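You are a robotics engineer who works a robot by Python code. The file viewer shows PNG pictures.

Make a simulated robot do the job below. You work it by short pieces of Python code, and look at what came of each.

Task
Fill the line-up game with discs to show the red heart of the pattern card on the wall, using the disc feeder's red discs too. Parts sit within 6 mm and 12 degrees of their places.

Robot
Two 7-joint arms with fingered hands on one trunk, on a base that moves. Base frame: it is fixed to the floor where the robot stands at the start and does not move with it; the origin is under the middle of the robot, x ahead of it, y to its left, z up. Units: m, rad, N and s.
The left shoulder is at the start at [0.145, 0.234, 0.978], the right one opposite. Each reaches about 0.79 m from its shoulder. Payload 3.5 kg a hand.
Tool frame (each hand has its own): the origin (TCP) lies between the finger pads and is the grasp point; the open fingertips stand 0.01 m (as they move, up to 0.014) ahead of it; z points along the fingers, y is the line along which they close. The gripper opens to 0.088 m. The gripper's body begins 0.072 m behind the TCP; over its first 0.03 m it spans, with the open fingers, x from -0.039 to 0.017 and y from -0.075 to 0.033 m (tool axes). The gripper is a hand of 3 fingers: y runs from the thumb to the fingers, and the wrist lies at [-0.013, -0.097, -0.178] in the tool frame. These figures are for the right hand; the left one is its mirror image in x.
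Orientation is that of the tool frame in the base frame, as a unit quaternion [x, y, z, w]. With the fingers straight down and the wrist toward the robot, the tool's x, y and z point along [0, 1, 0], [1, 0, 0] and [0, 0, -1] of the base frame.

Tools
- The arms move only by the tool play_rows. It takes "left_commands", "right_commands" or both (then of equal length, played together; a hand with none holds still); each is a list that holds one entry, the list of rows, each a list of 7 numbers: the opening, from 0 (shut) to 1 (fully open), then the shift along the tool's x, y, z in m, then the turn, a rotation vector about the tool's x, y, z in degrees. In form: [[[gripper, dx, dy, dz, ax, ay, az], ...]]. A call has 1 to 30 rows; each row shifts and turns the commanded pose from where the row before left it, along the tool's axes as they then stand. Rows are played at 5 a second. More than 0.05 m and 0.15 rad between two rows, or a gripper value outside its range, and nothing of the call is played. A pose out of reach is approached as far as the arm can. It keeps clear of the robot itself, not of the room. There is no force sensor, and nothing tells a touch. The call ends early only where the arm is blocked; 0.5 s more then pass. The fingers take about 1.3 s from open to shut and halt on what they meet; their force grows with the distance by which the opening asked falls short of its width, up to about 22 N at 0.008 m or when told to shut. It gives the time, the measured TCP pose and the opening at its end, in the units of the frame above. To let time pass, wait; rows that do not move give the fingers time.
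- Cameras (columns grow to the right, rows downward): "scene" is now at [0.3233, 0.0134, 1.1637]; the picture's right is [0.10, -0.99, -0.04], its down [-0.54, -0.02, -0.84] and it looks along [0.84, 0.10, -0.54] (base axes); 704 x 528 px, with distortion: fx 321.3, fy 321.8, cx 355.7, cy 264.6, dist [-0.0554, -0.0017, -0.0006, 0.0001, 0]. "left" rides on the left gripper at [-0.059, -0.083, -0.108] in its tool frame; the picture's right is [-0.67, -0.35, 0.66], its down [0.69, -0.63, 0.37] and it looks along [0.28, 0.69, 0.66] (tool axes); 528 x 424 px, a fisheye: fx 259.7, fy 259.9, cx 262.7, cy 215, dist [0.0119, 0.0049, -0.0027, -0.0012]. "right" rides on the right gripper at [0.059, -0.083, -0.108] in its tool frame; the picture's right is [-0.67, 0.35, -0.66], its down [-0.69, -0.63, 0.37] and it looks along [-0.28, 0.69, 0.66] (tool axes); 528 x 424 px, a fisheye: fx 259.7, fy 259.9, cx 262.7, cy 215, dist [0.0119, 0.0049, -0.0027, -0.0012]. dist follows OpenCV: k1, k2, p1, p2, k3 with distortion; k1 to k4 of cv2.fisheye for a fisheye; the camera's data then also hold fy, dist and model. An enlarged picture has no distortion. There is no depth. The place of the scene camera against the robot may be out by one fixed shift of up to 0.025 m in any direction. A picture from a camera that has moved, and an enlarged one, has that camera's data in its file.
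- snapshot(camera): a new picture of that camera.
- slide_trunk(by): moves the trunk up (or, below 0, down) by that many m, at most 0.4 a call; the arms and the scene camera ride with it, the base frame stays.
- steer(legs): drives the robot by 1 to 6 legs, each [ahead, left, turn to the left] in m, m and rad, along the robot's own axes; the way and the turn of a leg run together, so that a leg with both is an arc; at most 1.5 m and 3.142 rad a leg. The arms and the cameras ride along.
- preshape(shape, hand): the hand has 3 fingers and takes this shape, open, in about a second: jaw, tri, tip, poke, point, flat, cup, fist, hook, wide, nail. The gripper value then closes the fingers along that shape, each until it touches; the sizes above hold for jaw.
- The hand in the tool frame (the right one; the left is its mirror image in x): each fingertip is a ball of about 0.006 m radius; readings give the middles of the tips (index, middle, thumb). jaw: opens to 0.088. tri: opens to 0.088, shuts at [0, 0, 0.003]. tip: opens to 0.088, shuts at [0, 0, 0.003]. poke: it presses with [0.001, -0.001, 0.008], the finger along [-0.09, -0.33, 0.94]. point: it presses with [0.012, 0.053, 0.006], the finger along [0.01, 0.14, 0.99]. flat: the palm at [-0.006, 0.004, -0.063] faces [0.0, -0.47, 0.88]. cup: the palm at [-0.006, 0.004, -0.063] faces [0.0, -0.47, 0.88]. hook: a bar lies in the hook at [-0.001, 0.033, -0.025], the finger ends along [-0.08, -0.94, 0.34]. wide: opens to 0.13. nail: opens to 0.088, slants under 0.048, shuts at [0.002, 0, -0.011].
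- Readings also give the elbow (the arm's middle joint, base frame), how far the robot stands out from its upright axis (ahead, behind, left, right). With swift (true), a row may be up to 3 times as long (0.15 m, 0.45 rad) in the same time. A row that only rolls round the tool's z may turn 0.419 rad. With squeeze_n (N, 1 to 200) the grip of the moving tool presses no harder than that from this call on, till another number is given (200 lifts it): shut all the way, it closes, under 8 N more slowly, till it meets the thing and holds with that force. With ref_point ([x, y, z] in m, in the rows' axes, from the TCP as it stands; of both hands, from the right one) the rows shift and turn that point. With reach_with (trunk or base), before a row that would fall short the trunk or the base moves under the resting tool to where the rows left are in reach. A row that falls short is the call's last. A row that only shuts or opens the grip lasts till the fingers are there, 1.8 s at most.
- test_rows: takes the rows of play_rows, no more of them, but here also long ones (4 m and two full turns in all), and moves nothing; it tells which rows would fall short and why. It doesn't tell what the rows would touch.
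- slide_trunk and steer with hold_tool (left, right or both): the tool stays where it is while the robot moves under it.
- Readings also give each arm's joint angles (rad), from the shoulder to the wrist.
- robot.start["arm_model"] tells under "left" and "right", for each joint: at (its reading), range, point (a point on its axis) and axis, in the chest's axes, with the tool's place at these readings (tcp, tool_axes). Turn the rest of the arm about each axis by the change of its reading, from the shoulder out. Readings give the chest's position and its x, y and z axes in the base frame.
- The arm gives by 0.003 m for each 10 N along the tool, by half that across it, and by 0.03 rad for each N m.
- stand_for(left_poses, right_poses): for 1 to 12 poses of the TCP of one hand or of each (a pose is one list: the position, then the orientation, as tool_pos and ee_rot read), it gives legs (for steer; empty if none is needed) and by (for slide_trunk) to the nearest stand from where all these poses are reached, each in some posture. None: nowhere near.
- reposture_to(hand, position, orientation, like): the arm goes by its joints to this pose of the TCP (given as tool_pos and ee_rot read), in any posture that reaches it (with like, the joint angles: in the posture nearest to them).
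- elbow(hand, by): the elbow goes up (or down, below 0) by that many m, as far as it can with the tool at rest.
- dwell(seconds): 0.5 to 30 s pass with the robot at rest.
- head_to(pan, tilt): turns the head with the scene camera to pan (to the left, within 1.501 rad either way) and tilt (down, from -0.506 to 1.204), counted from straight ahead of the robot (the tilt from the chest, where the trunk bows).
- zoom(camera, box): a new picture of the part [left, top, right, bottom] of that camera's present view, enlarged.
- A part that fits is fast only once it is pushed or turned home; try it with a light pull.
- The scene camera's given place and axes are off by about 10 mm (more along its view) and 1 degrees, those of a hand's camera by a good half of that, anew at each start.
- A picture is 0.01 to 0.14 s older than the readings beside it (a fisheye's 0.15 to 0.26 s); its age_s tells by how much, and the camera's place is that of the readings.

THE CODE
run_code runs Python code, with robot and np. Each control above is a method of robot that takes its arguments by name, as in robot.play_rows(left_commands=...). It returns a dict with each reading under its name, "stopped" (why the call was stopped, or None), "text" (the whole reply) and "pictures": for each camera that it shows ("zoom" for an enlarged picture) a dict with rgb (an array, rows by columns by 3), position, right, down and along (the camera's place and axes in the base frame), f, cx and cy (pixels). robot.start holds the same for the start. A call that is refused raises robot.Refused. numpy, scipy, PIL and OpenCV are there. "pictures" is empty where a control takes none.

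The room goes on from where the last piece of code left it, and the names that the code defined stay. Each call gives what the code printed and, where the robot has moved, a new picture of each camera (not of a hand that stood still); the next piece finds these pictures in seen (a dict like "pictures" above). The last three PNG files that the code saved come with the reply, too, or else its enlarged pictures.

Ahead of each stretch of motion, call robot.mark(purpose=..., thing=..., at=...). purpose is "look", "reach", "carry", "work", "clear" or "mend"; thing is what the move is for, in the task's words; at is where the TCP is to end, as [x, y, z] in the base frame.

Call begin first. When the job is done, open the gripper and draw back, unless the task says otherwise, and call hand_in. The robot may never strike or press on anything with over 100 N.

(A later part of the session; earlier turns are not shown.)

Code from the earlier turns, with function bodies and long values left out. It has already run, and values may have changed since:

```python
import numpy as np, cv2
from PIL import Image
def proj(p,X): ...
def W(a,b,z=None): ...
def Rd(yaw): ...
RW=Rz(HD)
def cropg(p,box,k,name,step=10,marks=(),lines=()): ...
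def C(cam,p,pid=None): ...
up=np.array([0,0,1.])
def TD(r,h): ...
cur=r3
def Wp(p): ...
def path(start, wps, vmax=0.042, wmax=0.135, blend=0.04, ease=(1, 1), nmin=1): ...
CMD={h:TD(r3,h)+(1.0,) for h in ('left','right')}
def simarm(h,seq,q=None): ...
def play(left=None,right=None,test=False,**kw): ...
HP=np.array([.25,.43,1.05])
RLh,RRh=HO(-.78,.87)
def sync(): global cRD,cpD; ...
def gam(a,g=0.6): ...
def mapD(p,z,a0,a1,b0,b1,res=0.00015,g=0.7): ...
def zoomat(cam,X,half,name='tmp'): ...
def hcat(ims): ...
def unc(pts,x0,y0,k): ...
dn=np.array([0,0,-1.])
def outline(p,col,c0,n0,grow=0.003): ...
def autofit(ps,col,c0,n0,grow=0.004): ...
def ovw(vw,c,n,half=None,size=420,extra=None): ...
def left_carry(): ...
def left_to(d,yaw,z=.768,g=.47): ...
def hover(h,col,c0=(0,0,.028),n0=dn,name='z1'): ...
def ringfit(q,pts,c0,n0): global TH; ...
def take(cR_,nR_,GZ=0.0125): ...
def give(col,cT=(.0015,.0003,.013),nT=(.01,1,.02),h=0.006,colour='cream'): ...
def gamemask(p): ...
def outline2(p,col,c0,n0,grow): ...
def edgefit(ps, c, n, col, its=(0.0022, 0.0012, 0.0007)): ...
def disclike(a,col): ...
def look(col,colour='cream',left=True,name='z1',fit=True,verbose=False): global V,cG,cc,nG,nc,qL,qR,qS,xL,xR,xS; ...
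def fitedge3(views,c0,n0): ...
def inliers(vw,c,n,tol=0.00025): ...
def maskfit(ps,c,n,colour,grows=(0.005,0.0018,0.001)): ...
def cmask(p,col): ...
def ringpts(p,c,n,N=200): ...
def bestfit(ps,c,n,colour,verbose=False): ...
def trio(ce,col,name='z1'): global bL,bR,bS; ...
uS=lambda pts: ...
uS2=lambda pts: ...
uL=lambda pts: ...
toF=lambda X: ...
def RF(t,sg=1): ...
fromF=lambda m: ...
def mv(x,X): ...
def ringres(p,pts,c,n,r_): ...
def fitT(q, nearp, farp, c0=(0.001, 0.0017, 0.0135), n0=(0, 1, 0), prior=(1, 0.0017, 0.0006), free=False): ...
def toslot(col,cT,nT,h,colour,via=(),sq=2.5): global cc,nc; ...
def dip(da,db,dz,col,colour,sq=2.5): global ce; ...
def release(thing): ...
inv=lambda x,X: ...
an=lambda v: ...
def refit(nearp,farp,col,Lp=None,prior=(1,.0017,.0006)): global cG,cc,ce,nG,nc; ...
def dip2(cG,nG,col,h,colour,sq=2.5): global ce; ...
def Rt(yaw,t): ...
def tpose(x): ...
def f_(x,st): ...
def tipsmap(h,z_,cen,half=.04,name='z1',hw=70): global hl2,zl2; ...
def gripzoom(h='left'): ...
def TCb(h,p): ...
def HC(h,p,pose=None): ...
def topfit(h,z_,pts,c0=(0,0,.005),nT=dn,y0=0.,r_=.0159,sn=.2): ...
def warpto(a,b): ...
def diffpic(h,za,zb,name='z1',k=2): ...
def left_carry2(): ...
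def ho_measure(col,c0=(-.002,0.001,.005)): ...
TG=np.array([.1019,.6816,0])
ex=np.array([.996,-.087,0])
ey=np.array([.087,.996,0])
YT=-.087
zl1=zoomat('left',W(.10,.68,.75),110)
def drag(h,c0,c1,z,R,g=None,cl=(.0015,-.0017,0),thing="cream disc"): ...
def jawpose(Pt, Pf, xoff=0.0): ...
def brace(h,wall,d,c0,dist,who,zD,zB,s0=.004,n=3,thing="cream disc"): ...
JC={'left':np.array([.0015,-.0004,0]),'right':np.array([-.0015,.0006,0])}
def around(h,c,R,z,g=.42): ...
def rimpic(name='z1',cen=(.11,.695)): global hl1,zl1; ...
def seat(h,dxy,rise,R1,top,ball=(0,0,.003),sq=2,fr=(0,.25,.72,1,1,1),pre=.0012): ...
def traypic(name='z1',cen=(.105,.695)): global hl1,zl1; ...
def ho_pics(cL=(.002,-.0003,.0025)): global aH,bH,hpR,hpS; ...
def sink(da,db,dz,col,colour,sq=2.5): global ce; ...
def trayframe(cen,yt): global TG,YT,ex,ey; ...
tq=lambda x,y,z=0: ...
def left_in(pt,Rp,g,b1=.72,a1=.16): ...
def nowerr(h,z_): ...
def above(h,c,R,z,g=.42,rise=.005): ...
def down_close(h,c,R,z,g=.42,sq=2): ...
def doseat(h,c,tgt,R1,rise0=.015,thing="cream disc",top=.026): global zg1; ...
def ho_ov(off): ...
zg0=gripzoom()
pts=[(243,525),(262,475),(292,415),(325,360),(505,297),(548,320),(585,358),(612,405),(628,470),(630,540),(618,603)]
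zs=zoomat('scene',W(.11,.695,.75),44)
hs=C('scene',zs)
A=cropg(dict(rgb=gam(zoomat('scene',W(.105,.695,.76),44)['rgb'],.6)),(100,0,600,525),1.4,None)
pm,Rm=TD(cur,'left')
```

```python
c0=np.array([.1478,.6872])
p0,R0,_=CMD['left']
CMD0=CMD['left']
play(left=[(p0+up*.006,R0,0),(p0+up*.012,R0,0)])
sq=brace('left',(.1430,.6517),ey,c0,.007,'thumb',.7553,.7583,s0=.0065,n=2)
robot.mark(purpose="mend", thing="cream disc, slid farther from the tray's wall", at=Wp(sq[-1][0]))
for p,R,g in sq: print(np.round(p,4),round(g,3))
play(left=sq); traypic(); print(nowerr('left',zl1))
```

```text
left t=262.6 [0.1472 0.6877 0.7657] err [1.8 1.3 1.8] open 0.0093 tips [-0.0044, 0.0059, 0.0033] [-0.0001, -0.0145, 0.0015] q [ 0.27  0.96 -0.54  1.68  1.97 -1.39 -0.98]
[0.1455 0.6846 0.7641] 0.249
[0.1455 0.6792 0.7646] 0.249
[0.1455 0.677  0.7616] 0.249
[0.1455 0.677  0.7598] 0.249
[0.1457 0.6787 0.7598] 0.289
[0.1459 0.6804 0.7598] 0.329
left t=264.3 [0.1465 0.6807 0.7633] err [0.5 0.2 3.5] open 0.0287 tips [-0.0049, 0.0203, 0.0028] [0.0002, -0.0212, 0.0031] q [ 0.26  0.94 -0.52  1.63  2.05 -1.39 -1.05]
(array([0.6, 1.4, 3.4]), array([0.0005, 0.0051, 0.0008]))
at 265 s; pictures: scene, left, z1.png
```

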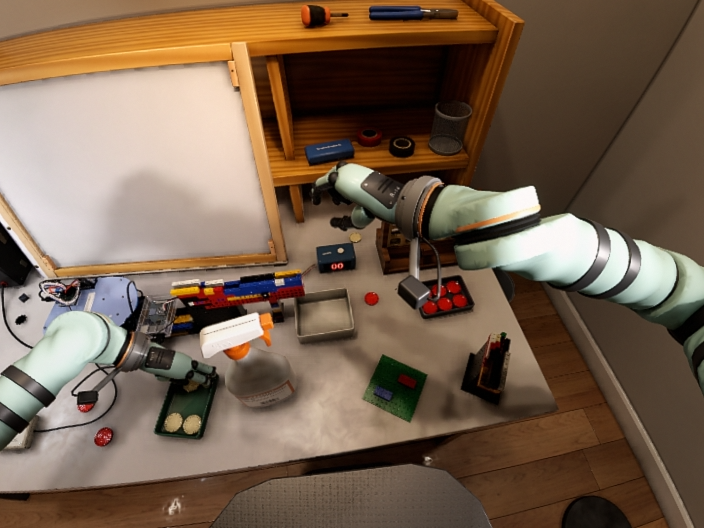

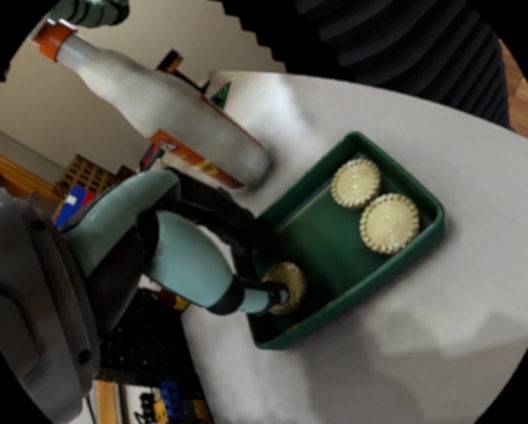

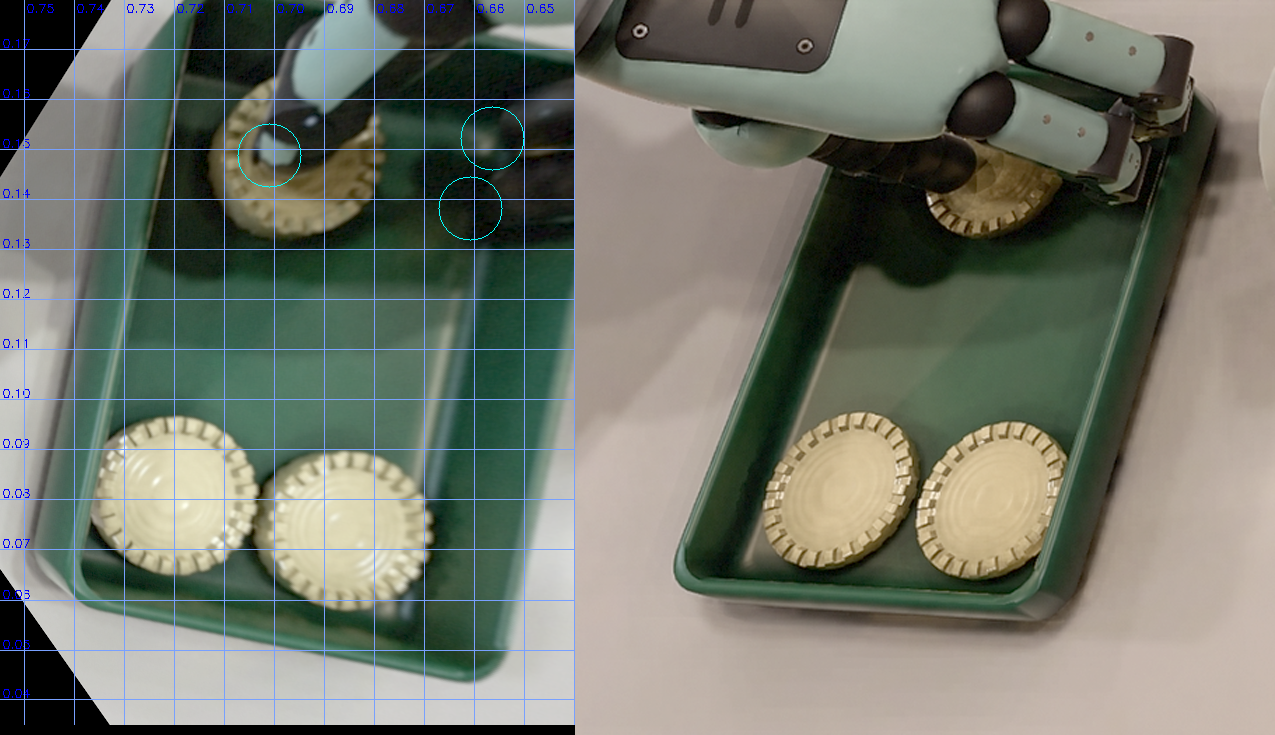

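```python
def scenetray(name='z1'):
    global zs,hs
    zs=zoomat('scene',W(.11,.695,.75),44); hs=C('scene',zs)
    Image.fromarray(hcat([mapD(hs,.748,.035,.18,.64,.755,res=.0002,g=.55),mapD(hs,.7595,.035,.18,.64,.755,res=.0002,g=.55)])).save(name+'.png')
scenetray()
pm,Rm=TD(cur,'left')
Image.fromarray(hcat([mapD(HC('left',zl1,(pm,Rm)),z_,.035,.18,.64,.755,res=.0002,g=.55) for z_ in (.748,.7595)])).save('z2.png')
```

```text
at 268 s; pictures: z1.png, z2.png
```

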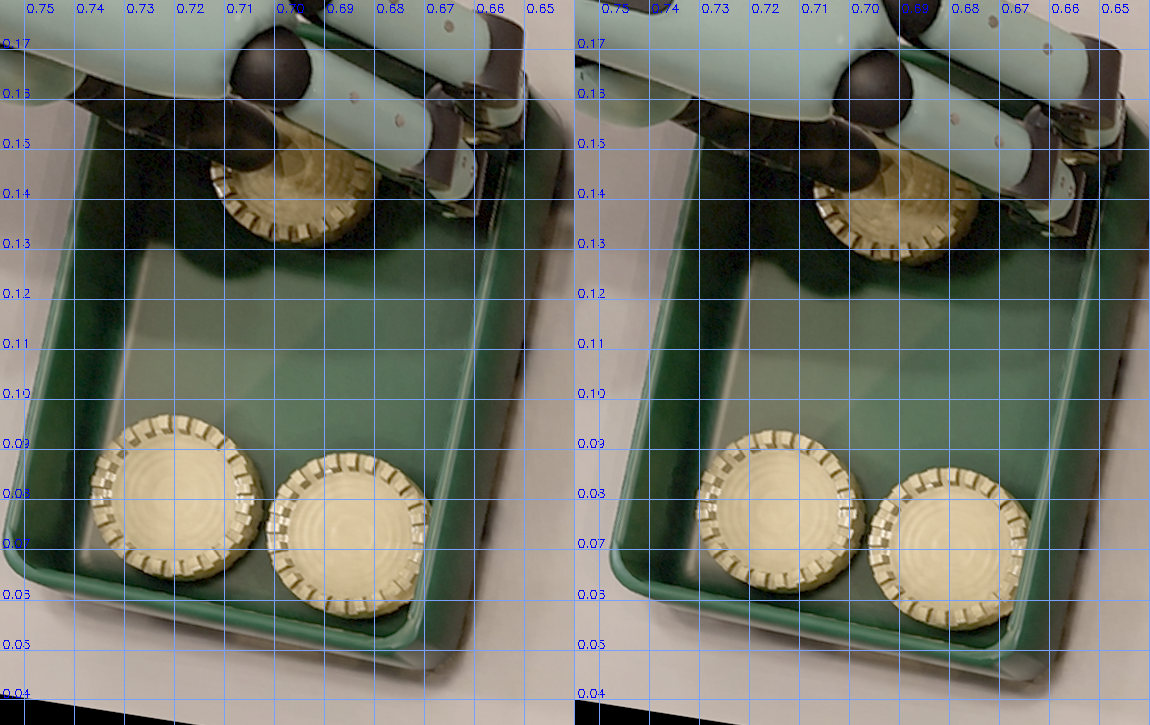

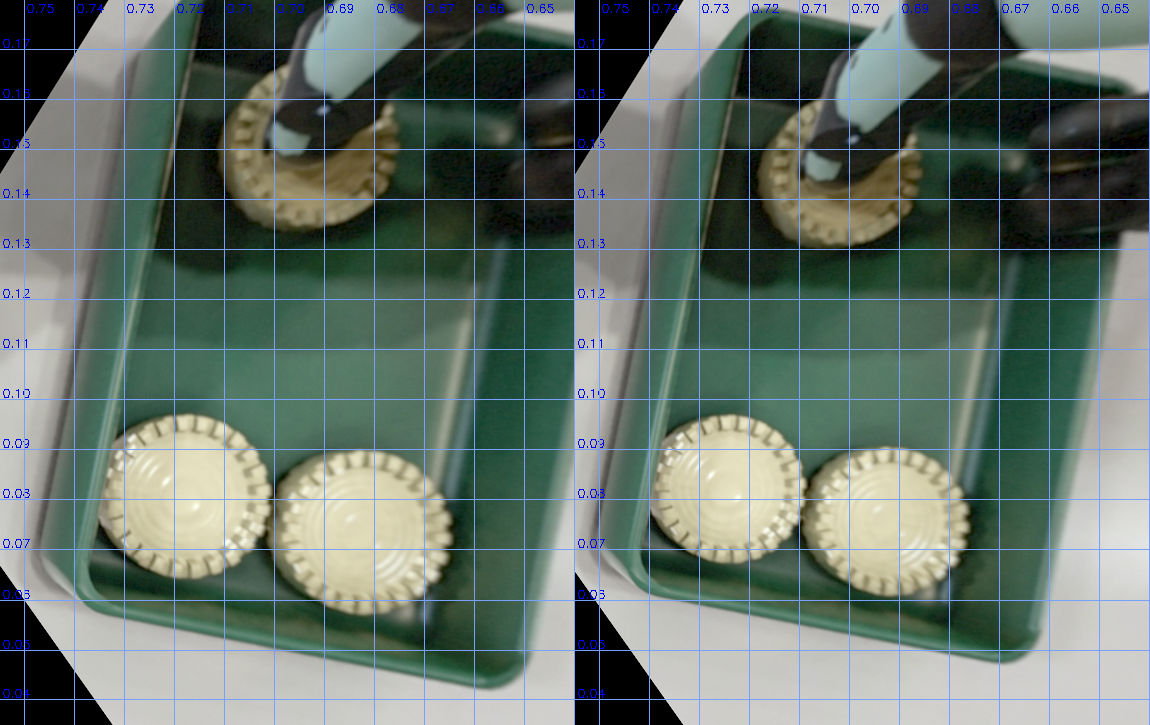

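```python
trayframe((.1125,.6955),-.195)
c=np.array([.1485,.6932])-ey[:2]*.002; Rg=Rd(YT-np.pi/2)
robot.mark(purpose="reach", thing="cream disc", at=Wp((c[0],c[1],.7522)))
play(left=above('left',c,Rg,.7595,.42,rise=.004)); traypic(); print(nowerr('left',zl1))
zg0=gripzoom(); Image.fromarray(cropg(dict(rgb=gam(zg0['rgb'],.55)),(0,0,528,528),2,None)).save('z2.png')
```

```text
left t=269.8 [0.1469 0.6921 0.7614] err [0.3 1.  1.9] open 0.0345 tips [-0.0046, 0.0242, 0.0029] [0.0001, -0.0252, 0.0031] q [ 0.29  0.96 -0.55  1.65  2.   -1.43 -1.03]
(array([ 0.2, -0. ,  2.3]), array([-0.001,  0.002, -0.001]))
at 270 s; pictures: scene, left, z1.png, z2.png
```

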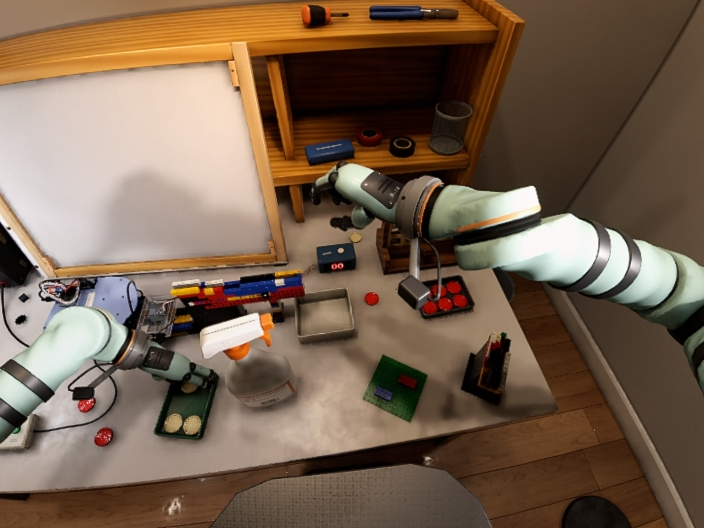

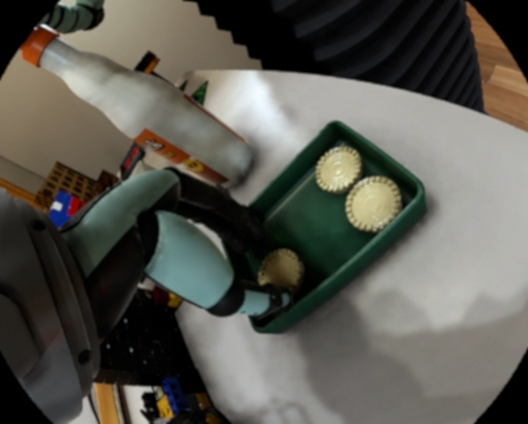

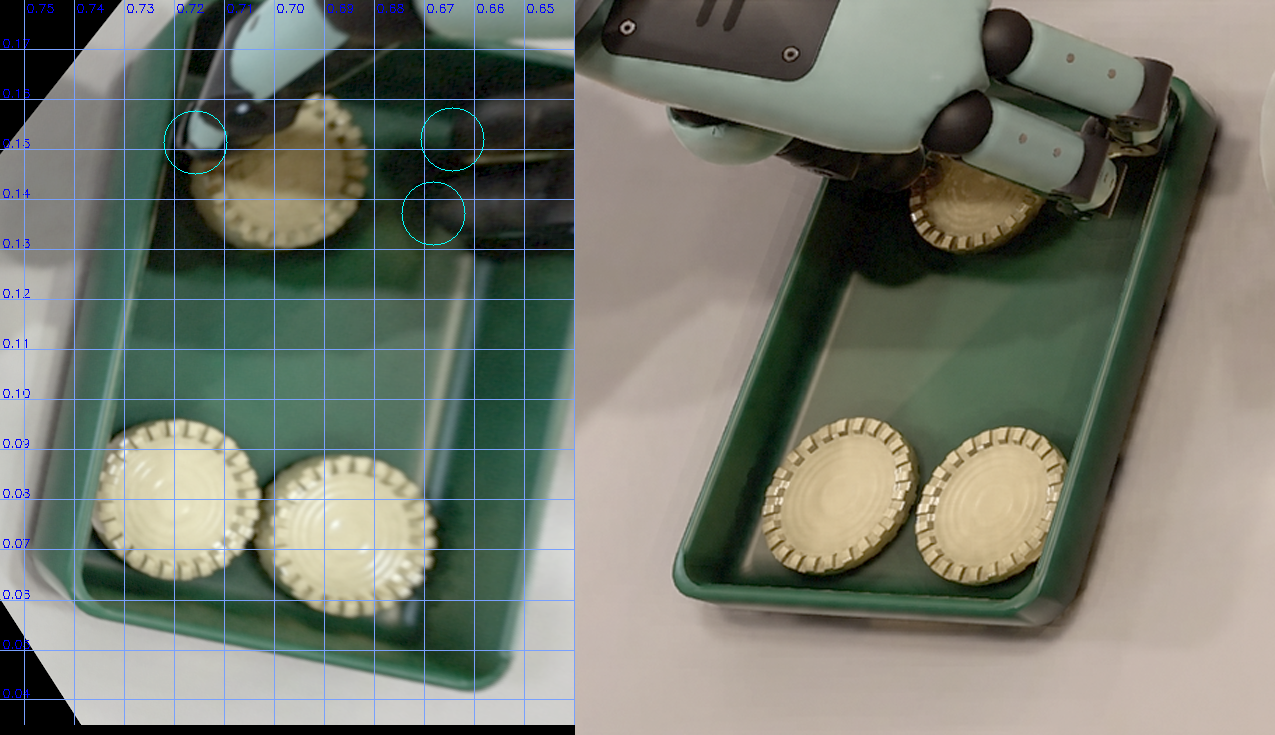

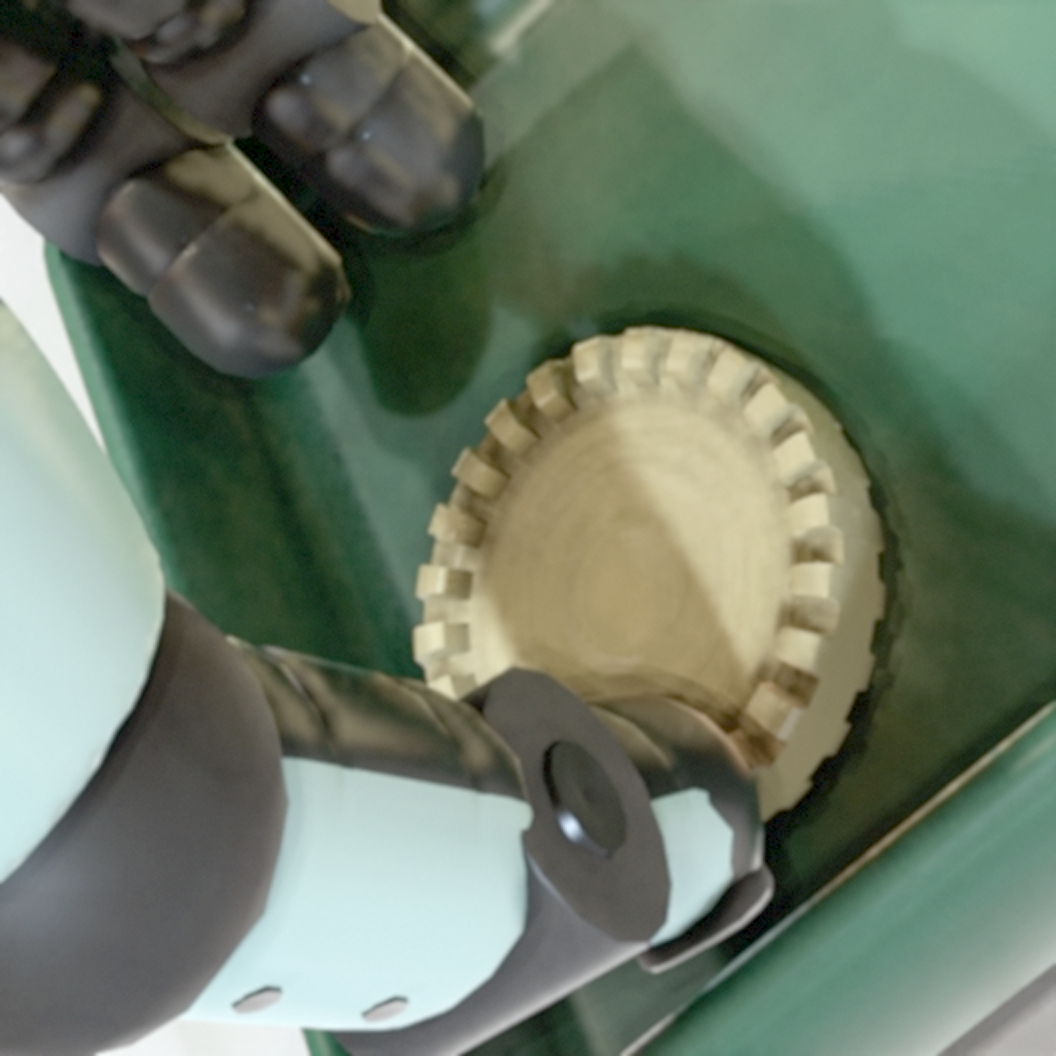

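```python
trayframe((.113,.6938),-.195)
c0=np.array([.146,.696]); q_=(np.r_[c0,0]-TG); print(q_@ex,q_@ey)
d=-ex; wall=np.r_[c0,0]+ex*.0235
pj,Rj,gj=jawpose(np.r_[c0,.7553]+d*.006+up*.011,np.r_[wall[:2],.7583]+d*.008+up*.011,.001)
p0,R0,g0=CMD['left']
sync(); seq=path(CMD['left'],[(p0+up*.014,R0,g0),(pj+up*.006,Rj,gj),(pj,Rj,gj)],vmax=.014,wmax=.14,blend=.008); simarm('left',seq)
for p,R,g in seq: print(np.round(p,4),round(g,2),round(np.arctan2(R[1,1],R[0,1]),2))
```

```text
0.03194828671821871 0.008552600526768971
left 15 rows; bottle 0.053 margin 0.38 err 0.0000 |q6| 0.85 dq 0.18 [-0.27  0.48 -0.13  2.12  0.58 -1.04  0.44] elbow [-0.24  0.81  0.93]
[0.1466 0.6911 0.7637] 0.42 -1.77
[0.1466 0.6912 0.7722] 0.42 -1.73
[0.1469 0.6914 0.7738] 0.39 -1.61
[0.1472 0.6917 0.7741] 0.36 -1.48
[0.1475 0.6919 0.7744] 0.34 -1.35
[0.1478 0.6922 0.7746] 0.31 -1.22
[0.1481 0.6925 0.7749] 0.28 -1.09
[0.1484 0.6927 0.7752] 0.26 -0.96
[0.1487 0.693  0.7755] 0.23 -0.82
[0.149  0.6932 0.7757] 0.2 -0.69
[0.1493 0.6935 0.776 ] 0.18 -0.56
[0.1495 0.6937 0.7763] 0.15 -0.43
[0.1498 0.694  0.7766] 0.12 -0.3
[0.15   0.6942 0.7745] 0.1 -0.2
[0.1501 0.6942 0.7708] 0.1 -0.2
at 270 s; pictures: none, as the robot has not moved
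```

```python
robot.mark(purpose="mend", thing="cream disc, to be slid along the tray", at=Wp(pj))
play(left=seq); traypic(); print(nowerr('left',zl1))
pm,Rm=TD(cur,'left')
Image.fromarray(hcat([mapD(HC('left',zl1,(pm,Rm)),z_,.035,.18,.64,.755,res=.0002,g=.55) for z_ in (.748,.7595)])).save('z2.png')
```

```text
left t=273.2 [0.1494 0.6962 0.7715] err [-0.7  2.1  0.7] open 0.0103 tips [-0.0045, 0.011, 0.0031] [-0.0018, -0.0109, 0.0018] q [-0.26  0.46 -0.12  2.11  0.59 -1.05  0.41]
(array([-0.4,  0.5,  1.4]), array([ 0.0033,  0.0055, -0.0037]))
at 273 s; pictures: scene, left, z1.png, z2.png
```

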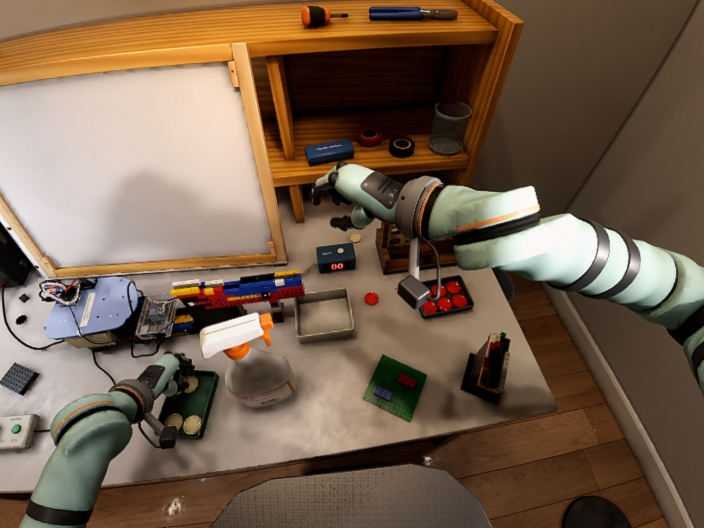

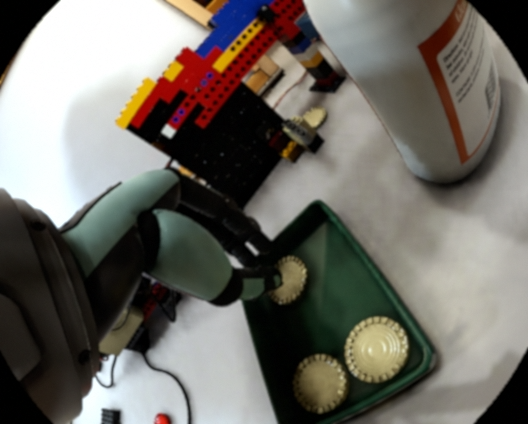

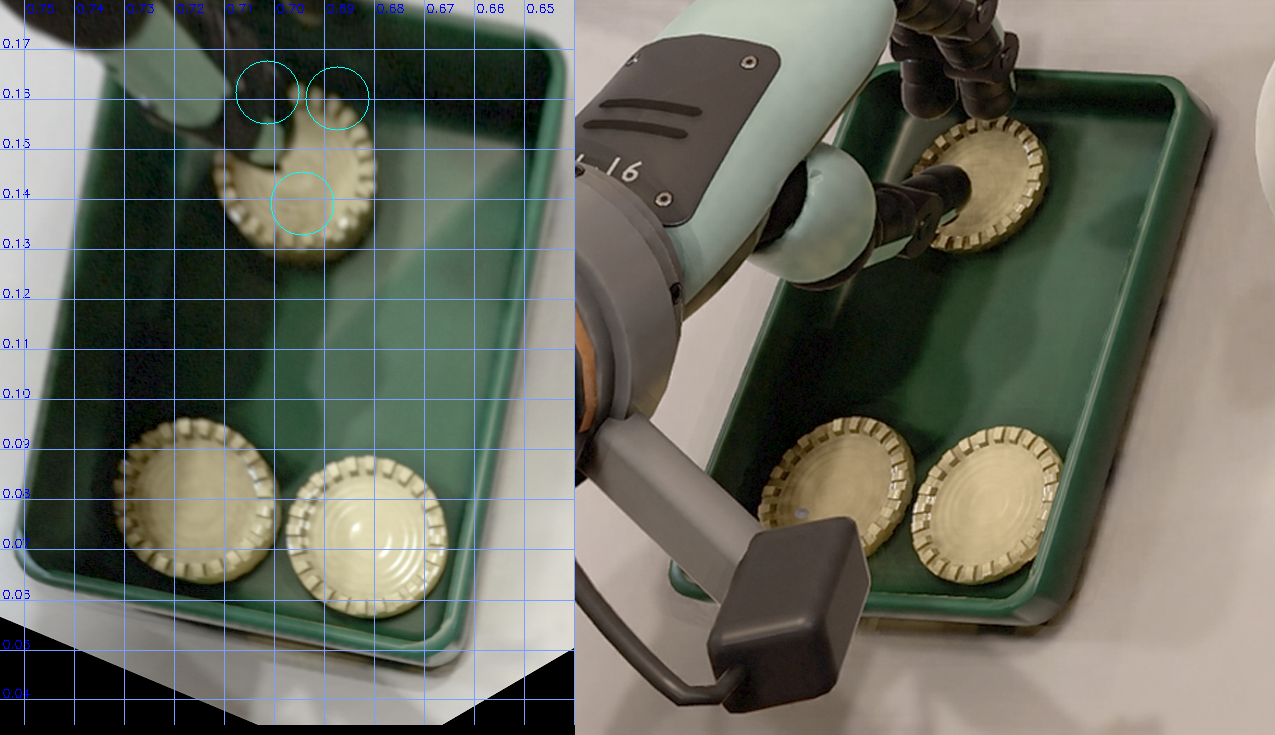

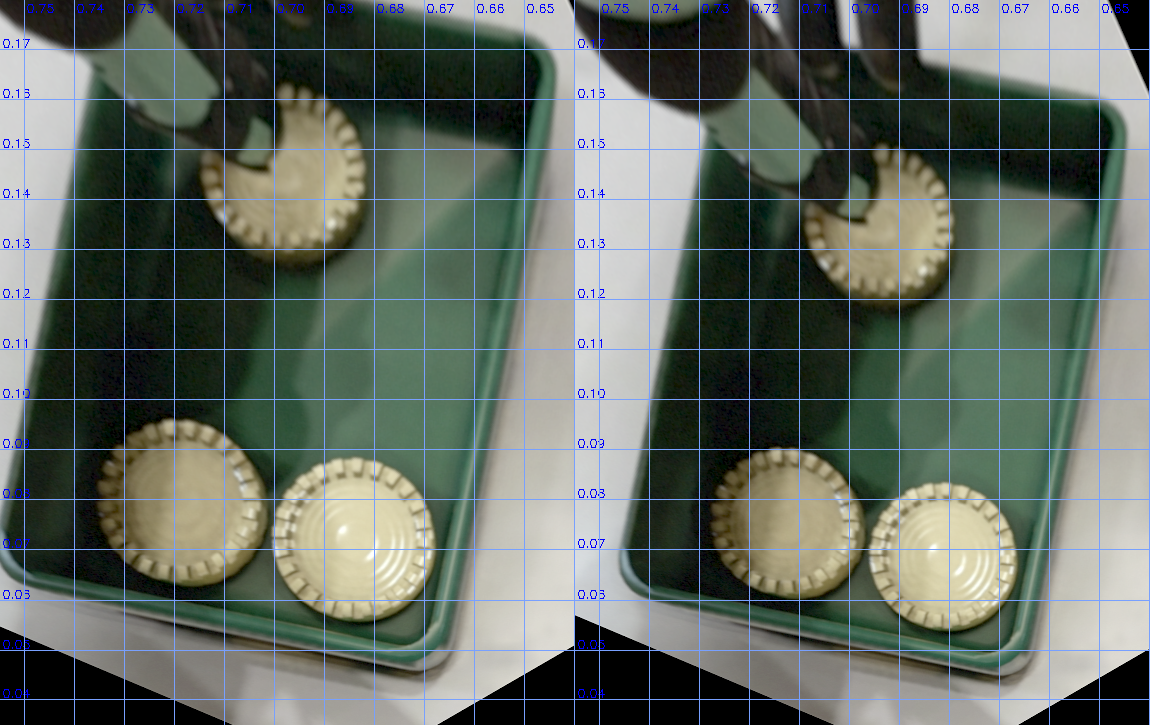

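```python
c0=np.array([.1468,.6965]); d=-(ex*np.cos(.1)+ey*np.sin(.1))
sq=brace('left',np.r_[c0,0]-d*.0188,d,c0,.0225,'thumb',.7555,.7586,s0=.0055,n=4)
for p,R,g in sq: print(np.round(p,4),round(g,3))
play(left=sq); traypic(); print(nowerr('left',zl1))
```

```text
[0.1498 0.6944 0.7697] 0.044
[0.1491 0.695  0.7666] 0.044
[0.1488 0.6953 0.7621] 0.044
[0.1488 0.6953 0.76  ] 0.044
[0.1461 0.6956 0.76  ] 0.107
[0.1434 0.6958 0.76  ] 0.172
[0.1407 0.6961 0.76  ] 0.236
[0.1379 0.6963 0.76  ] 0.3
left t=275.3 [0.136  0.6967 0.7599] err [-1.9  0.4 -0.1] open 0.0292 tips [-0.0056, 0.0186, 0.003] [-0.0001, -0.0236, 0.0027] q [-0.29  0.36 -0.1   2.12  0.51 -1.14  0.49]
(array([-1. , -0.3,  1.9]), array([0.0033, 0.0012, 0.0014]))
at 275 s; pictures: scene, left, z1.png
```

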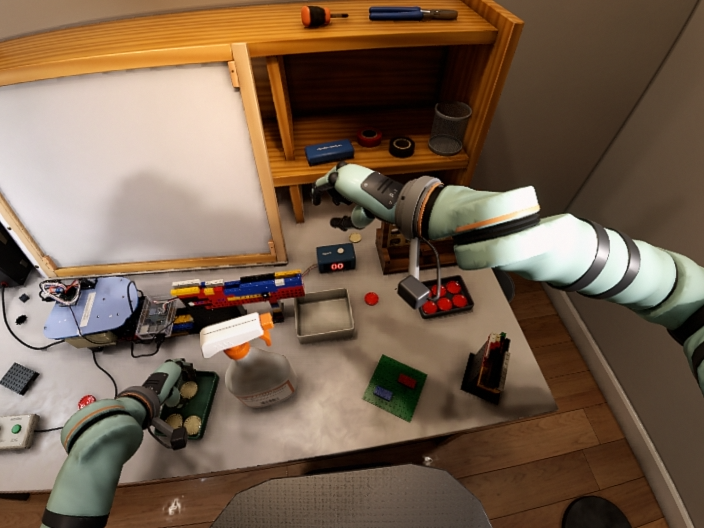

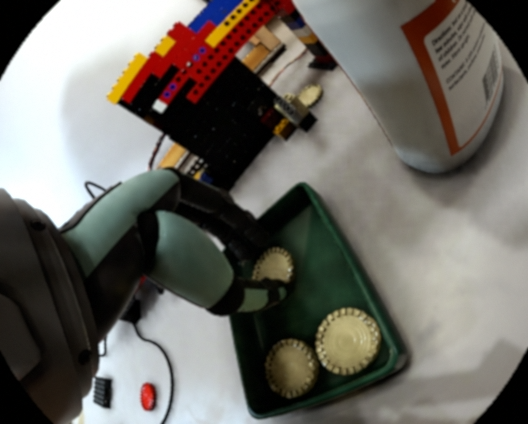

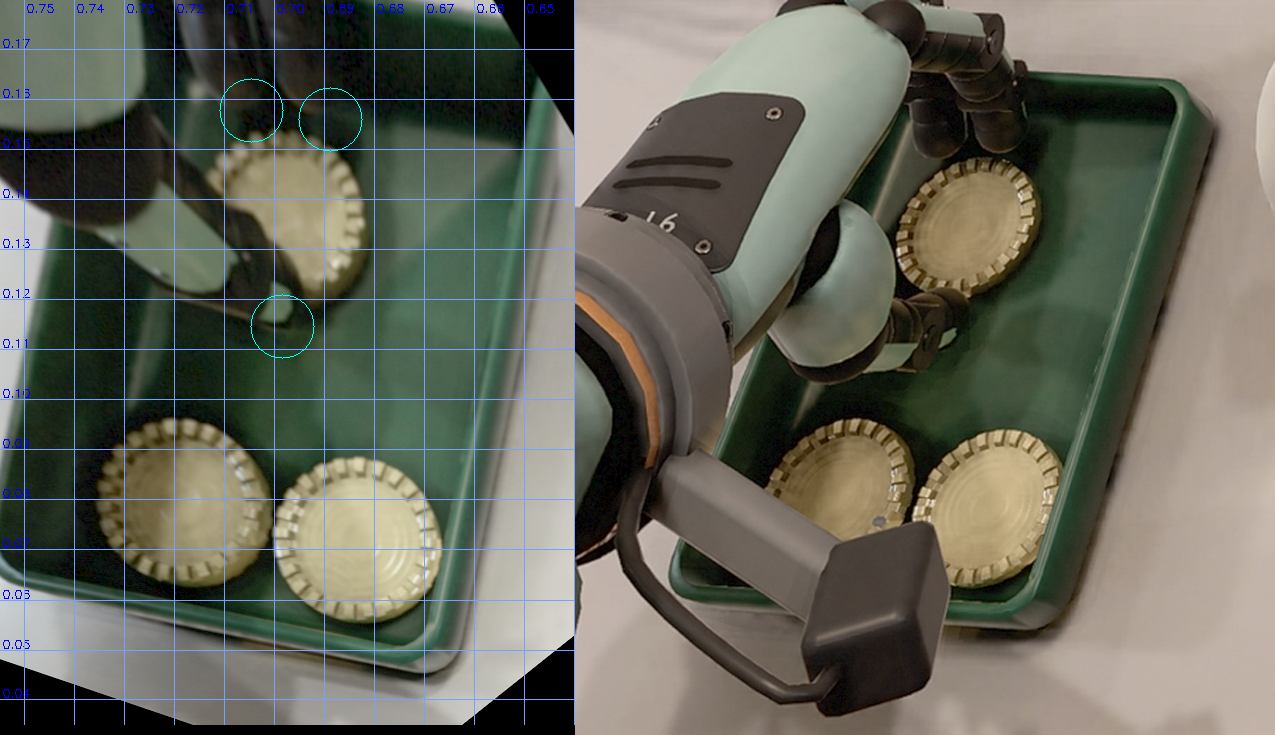

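```python
c0=np.array([.138,.6985]); wall=np.r_[.1468,.6965,0]-d*.0188
p0,R0,g0=CMD['left']
B=np.r_[wall[:2],.7586]+d*.008; D0=np.r_[c0,.7537]+d*.006
P=lambda Dk,dz=0:jawpose(Dk+up*dz,B+up*dz*.3,.001)
robot.mark(purpose="mend", thing="cream disc, slid to where the fingers fit round it", at=Wp(P(D0+d*.015)[0]))
sq=[jawpose(np.array([.1145,.6985,.760]),B+up*.002,.001),P((D0+np.array([.1145,.6985,.7537]))/2,.0068),P(D0,.006),P(D0,.003),P(D0),P(D0)]+[P(D0+d*.015*k/3) for k in (1,2,3)]
for p,R,g in sq: print(np.round(p,4),round(g,3),np.round(R[:,2],2))
play(left=sq); traypic(); print(nowerr('left',zl1))
```

```text
[0.1359 0.696  0.7633] 0.349 [ 0.01 -0.   -1.  ]
[0.1403 0.6961 0.7636] 0.249 [ 0. -0. -1.]
[0.1446 0.6963 0.763 ] 0.149 [ 0.03 -0.   -1.  ]
[0.1443 0.6963 0.7611] 0.151 [ 0.11 -0.02 -0.99]
[0.1441 0.6964 0.7591] 0.154 [ 0.18 -0.03 -0.98]
[0.1441 0.6964 0.7591] 0.154 [ 0.18 -0.03 -0.98]
[0.1417 0.6966 0.7591] 0.211 [ 0.16 -0.02 -0.99]
[0.1393 0.6968 0.7591] 0.268 [ 0.13 -0.02 -0.99]
[0.1368 0.697  0.7591] 0.325 [ 0.12 -0.01 -0.99]
left t=277.6 [0.1372 0.6973 0.7625] err [0.4 0.2 3.4] open 0.0304 tips [-0.005, 0.0208, 0.0039] [-0.0005, -0.0229, 0.0024] q [-0.3   0.38 -0.09  2.11  0.52 -1.06  0.43]
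(array([1.6, 0.6, 3.1]), array([-0.0002,  0.0007, -0.0025]))
at 278 s; pictures: scene, z1.png
```

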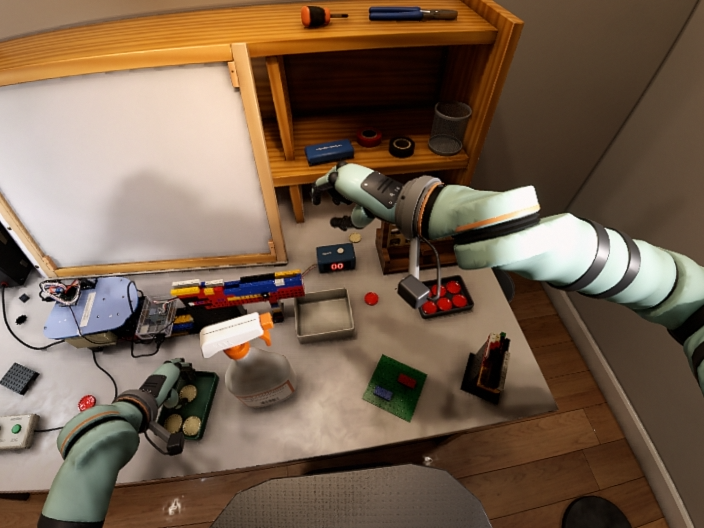

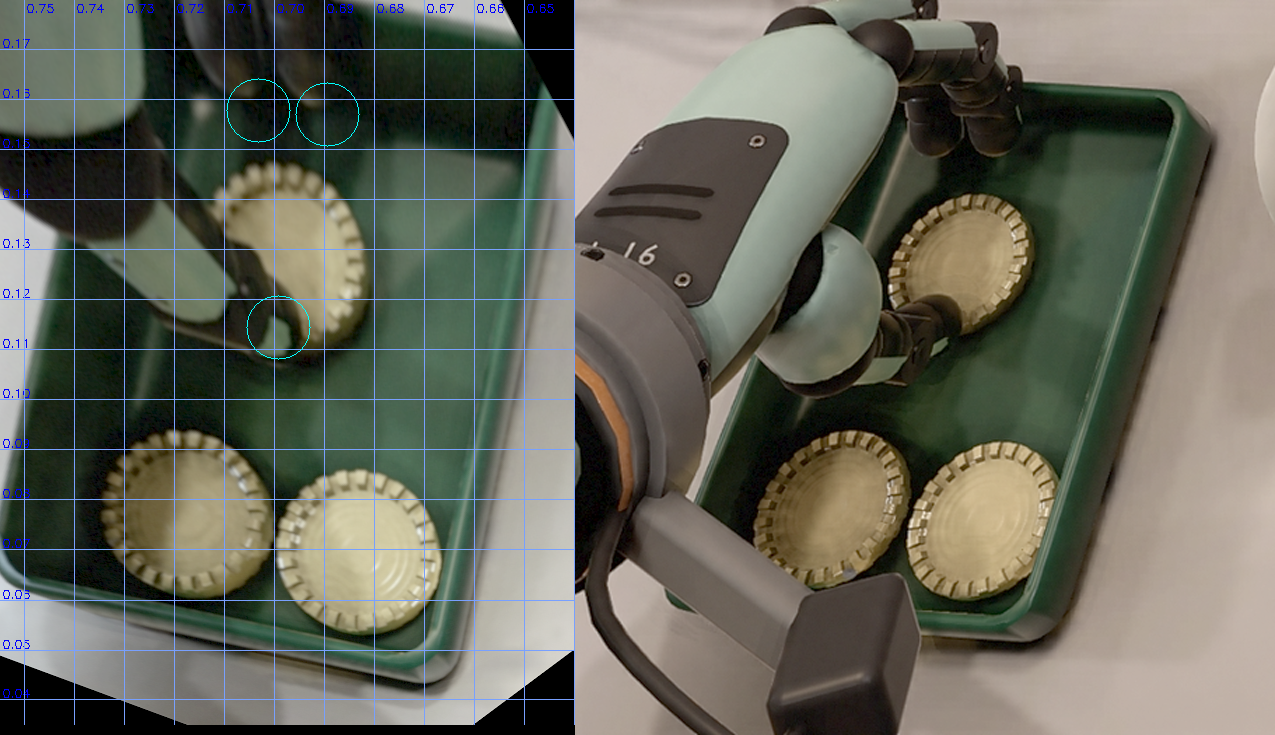

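```python
c=np.array([.1275,.6985]); Rg=Rd(-.05)
robot.mark(purpose="reach", thing="cream disc", at=Wp((c[0],c[1],.7522)))
play(left=above('left',c,Rg,.7600,.42,rise=.005)); traypic(); print(nowerr('left',zl1))
def both(name='z2'):
    pm,Rm=TD(cur,'left'); ims=[]
    for z_ in (.748,.7595):
        A=mapD(HC('left',zl1,(pm,Rm)),z_,.035,.18,.64,.755,res=.0002,g=.55)
        for t_ in cur['left_fingertips']:
            X=pm+Rm@np.array(t_); cv2.circle(A,(int((.755-X[1])/.0002),int((.18-X[0])/.0002)),32,(0,255,255),1)
        ims.append(A)
    Image.fromarray(hcat(ims)).save(name+'.png')
both()
```

```text
left t=279.7 [0.1278 0.6994 0.7601] err [-0.   2.4  0.1] open 0.0366 tips [-0.0049, 0.024, 0.0032] [0.0004, -0.0249, 0.0035] q [-0.28  0.31 -0.07  2.14  0.55 -1.3   0.53]
(array([0. , 1.4, 1.8]), array([ 0.0039,  0.0006, -0.0045]))
at 280 s; pictures: scene, left, z1.png, z2.png
```

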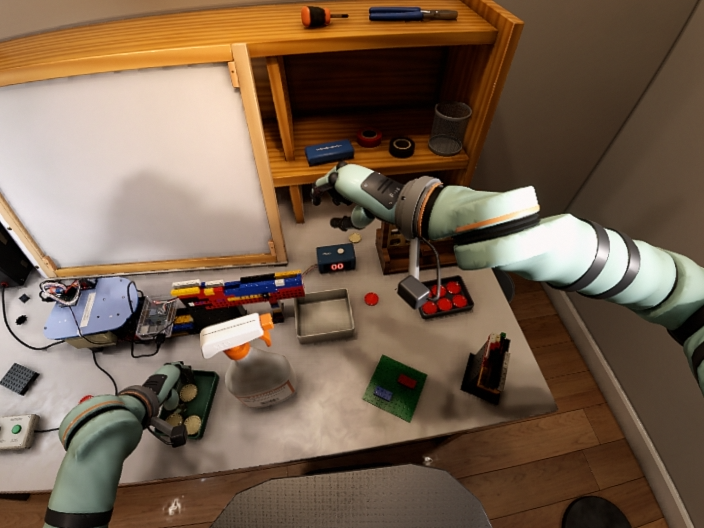

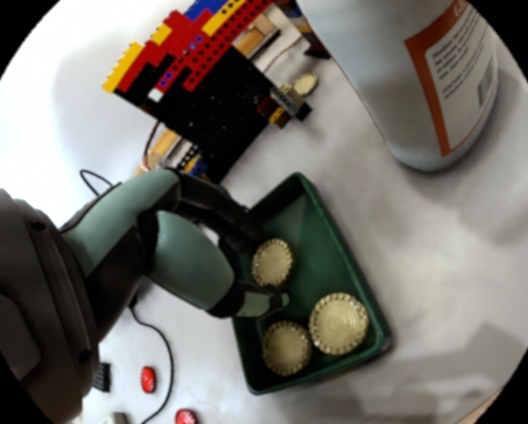

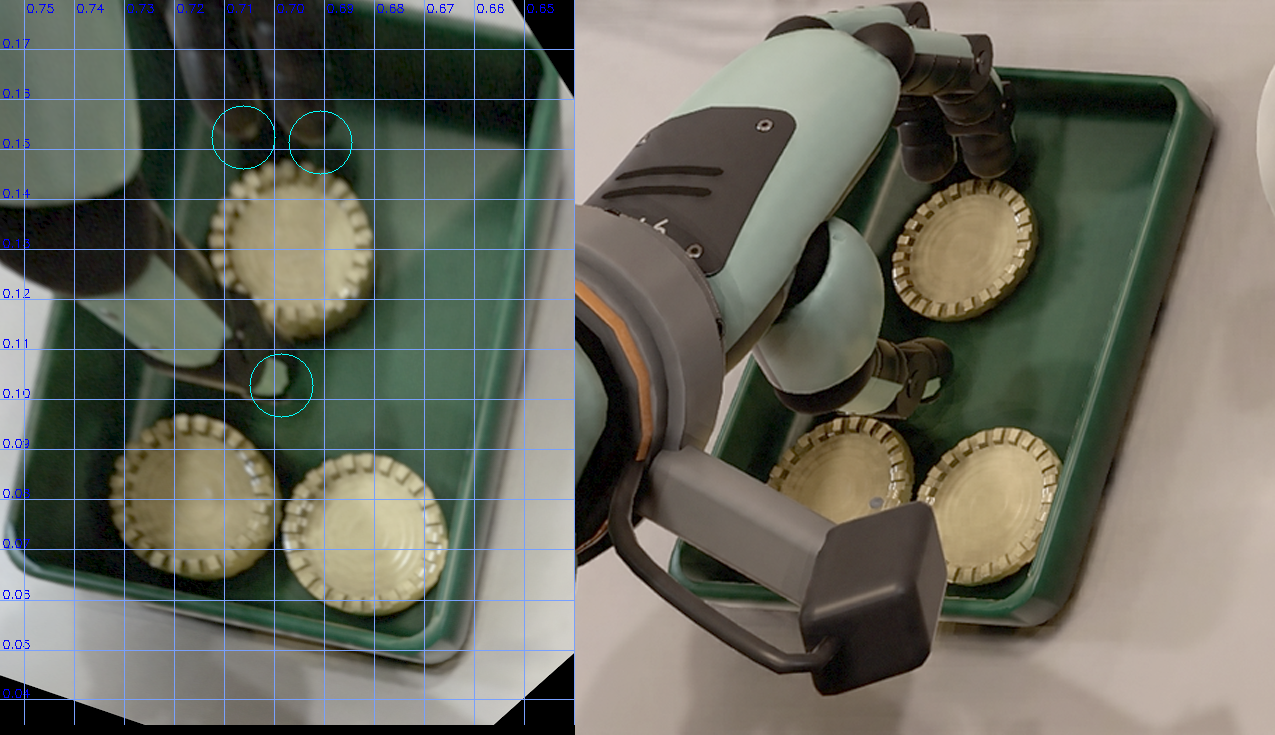

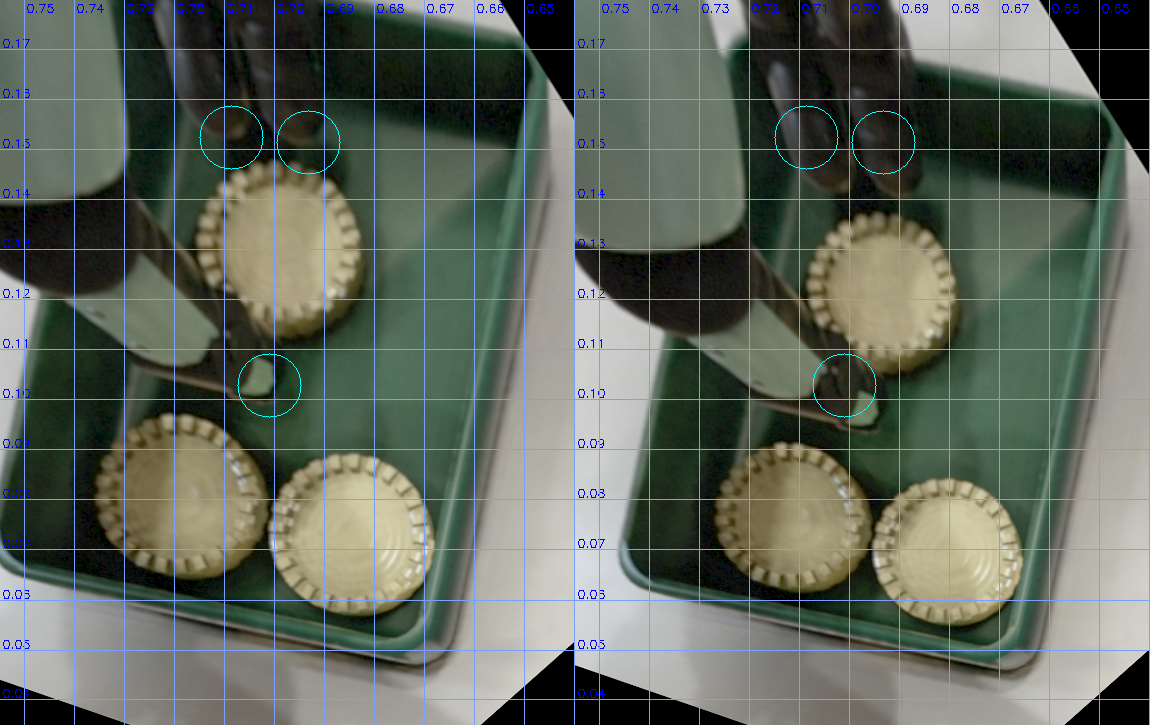

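```python
qs=C('scene',hpS)
# plane through the left tool at x=-0.005 (index) and x=+0.009 (middle), axes: tool y to the right, tool z down
ims=[]
for x_ in (-.005,.009):
    O=W(*(HP+RLh@np.array([x_,0,0])))
    A=gam(rect2 if False else hpS['rgb'],.5) if False else None
    ys=np.arange(-.045,.055,.00015); zs_=np.arange(-.05,.02,.00015)
    Y,Z_=np.meshgrid(ys,zs_); X=O+Y[...,None]*(RW@RLh[:,1])+Z_[...,None]*(RW@RLh[:,2])
    uv=np.array(proj(qs,X.reshape(-1,3))).reshape(*Y.shape,2).astype(np.float32)
    A=cv2.remap(gam(hpS['rgb'],.5),uv[...,0],uv[...,1],cv2.INTER_CUBIC).copy()
    for k in range(-40,60,10):
        x=int((k*1e-3+.045)/.00015); cv2.line(A,(x,0),(x,A.shape[0]),(100,150,255),1); cv2.putText(A,str(k),(x+2,12),0,.4,(0,0,255))
    for k in range(-50,20,10):
        y=int((k*1e-3+.05)/.00015); cv2.line(A,(0,y),(A.shape[1],y),(100,150,255),1); cv2.putText(A,str(k),(2,y+12),0,.4,(0,0,255))
    ims.append(A)
Image.fromarray(cv2.resize(ims[1],None,fx=1.8,fy=1.8,interpolation=cv2.INTER_CUBIC)).save('z1.png')
v=W(*HP)-np.array(qs['position']); print((RW@RLh).T@v/np.linalg.norm(v))
```

```text
[0.8805 0.4712 0.0521]
at 280 s; pictures: z1.png
```

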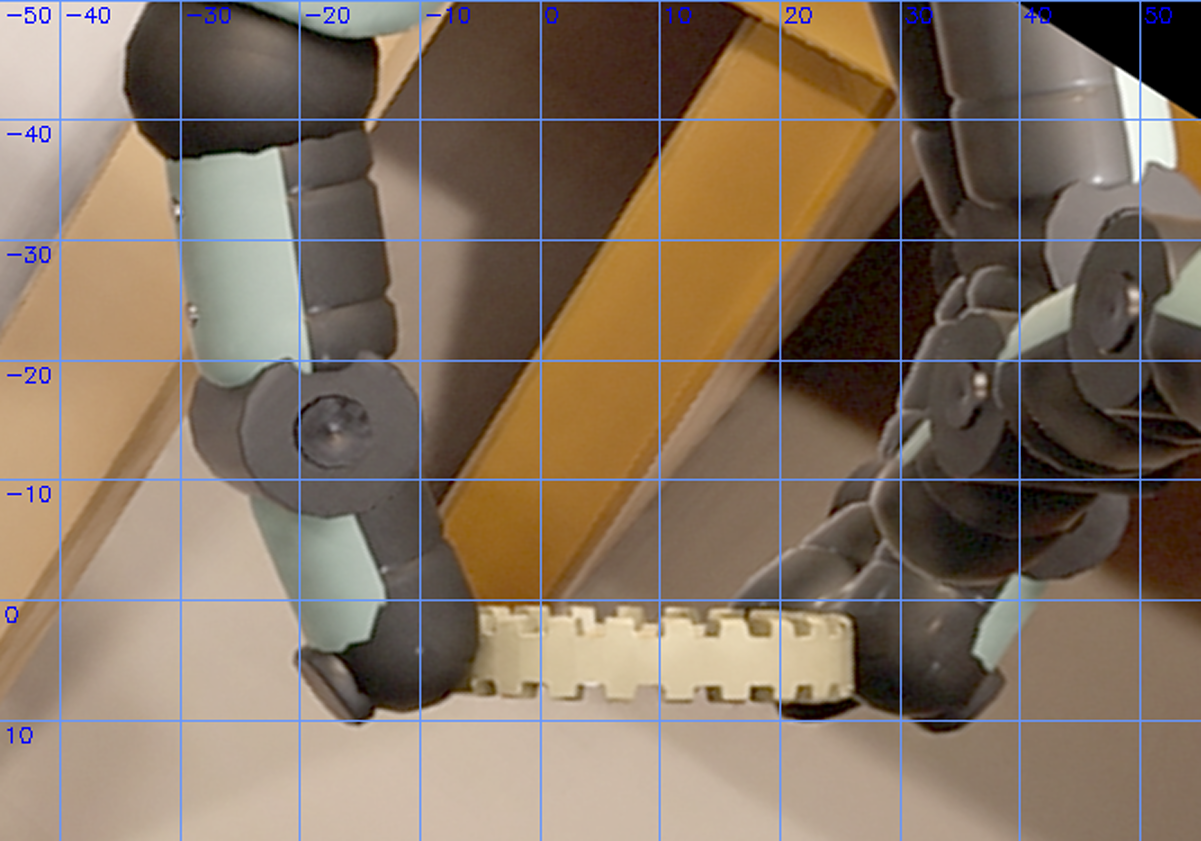

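```python
Rg=Rd(-.195); yv=Rg[:,1]; c=np.array([.132,.6967,0]); pc=c-.004*yv-Rg@JC['left']
play(left=[(pc+.0028*yv+up*.7598,Rd(-.13),.42),(pc+.0028*yv+up*.7585,Rg,.42),(pc+.0026*yv+up*.756,Rg,.42),(pc+.0013*yv+up*.7538,Rg,.42),(pc+up*.7519,Rg,.42)])
zg0=gripzoom(); print(nowerr('left',zg0)); Image.fromarray(cropg(dict(rgb=gam(zg0['rgb'],.55)),(0,0,528,528),2,None)).save('z2.png'); traypic()
```

```text
left t=280.9 [0.1292 0.6964 0.7545] err [1.  0.5 2.6] open 0.037 tips [-0.0049, 0.024, 0.0032] [0.0004, -0.0249, 0.0035] q [-0.26  0.4  -0.09  2.1   0.66 -1.22  0.41]
(array([ 0.8, -0.4,  3.4]), array([-0.0018,  0.0027,  0.0008]))
at 281 s; pictures: scene, left, z2.png, z1.png
```

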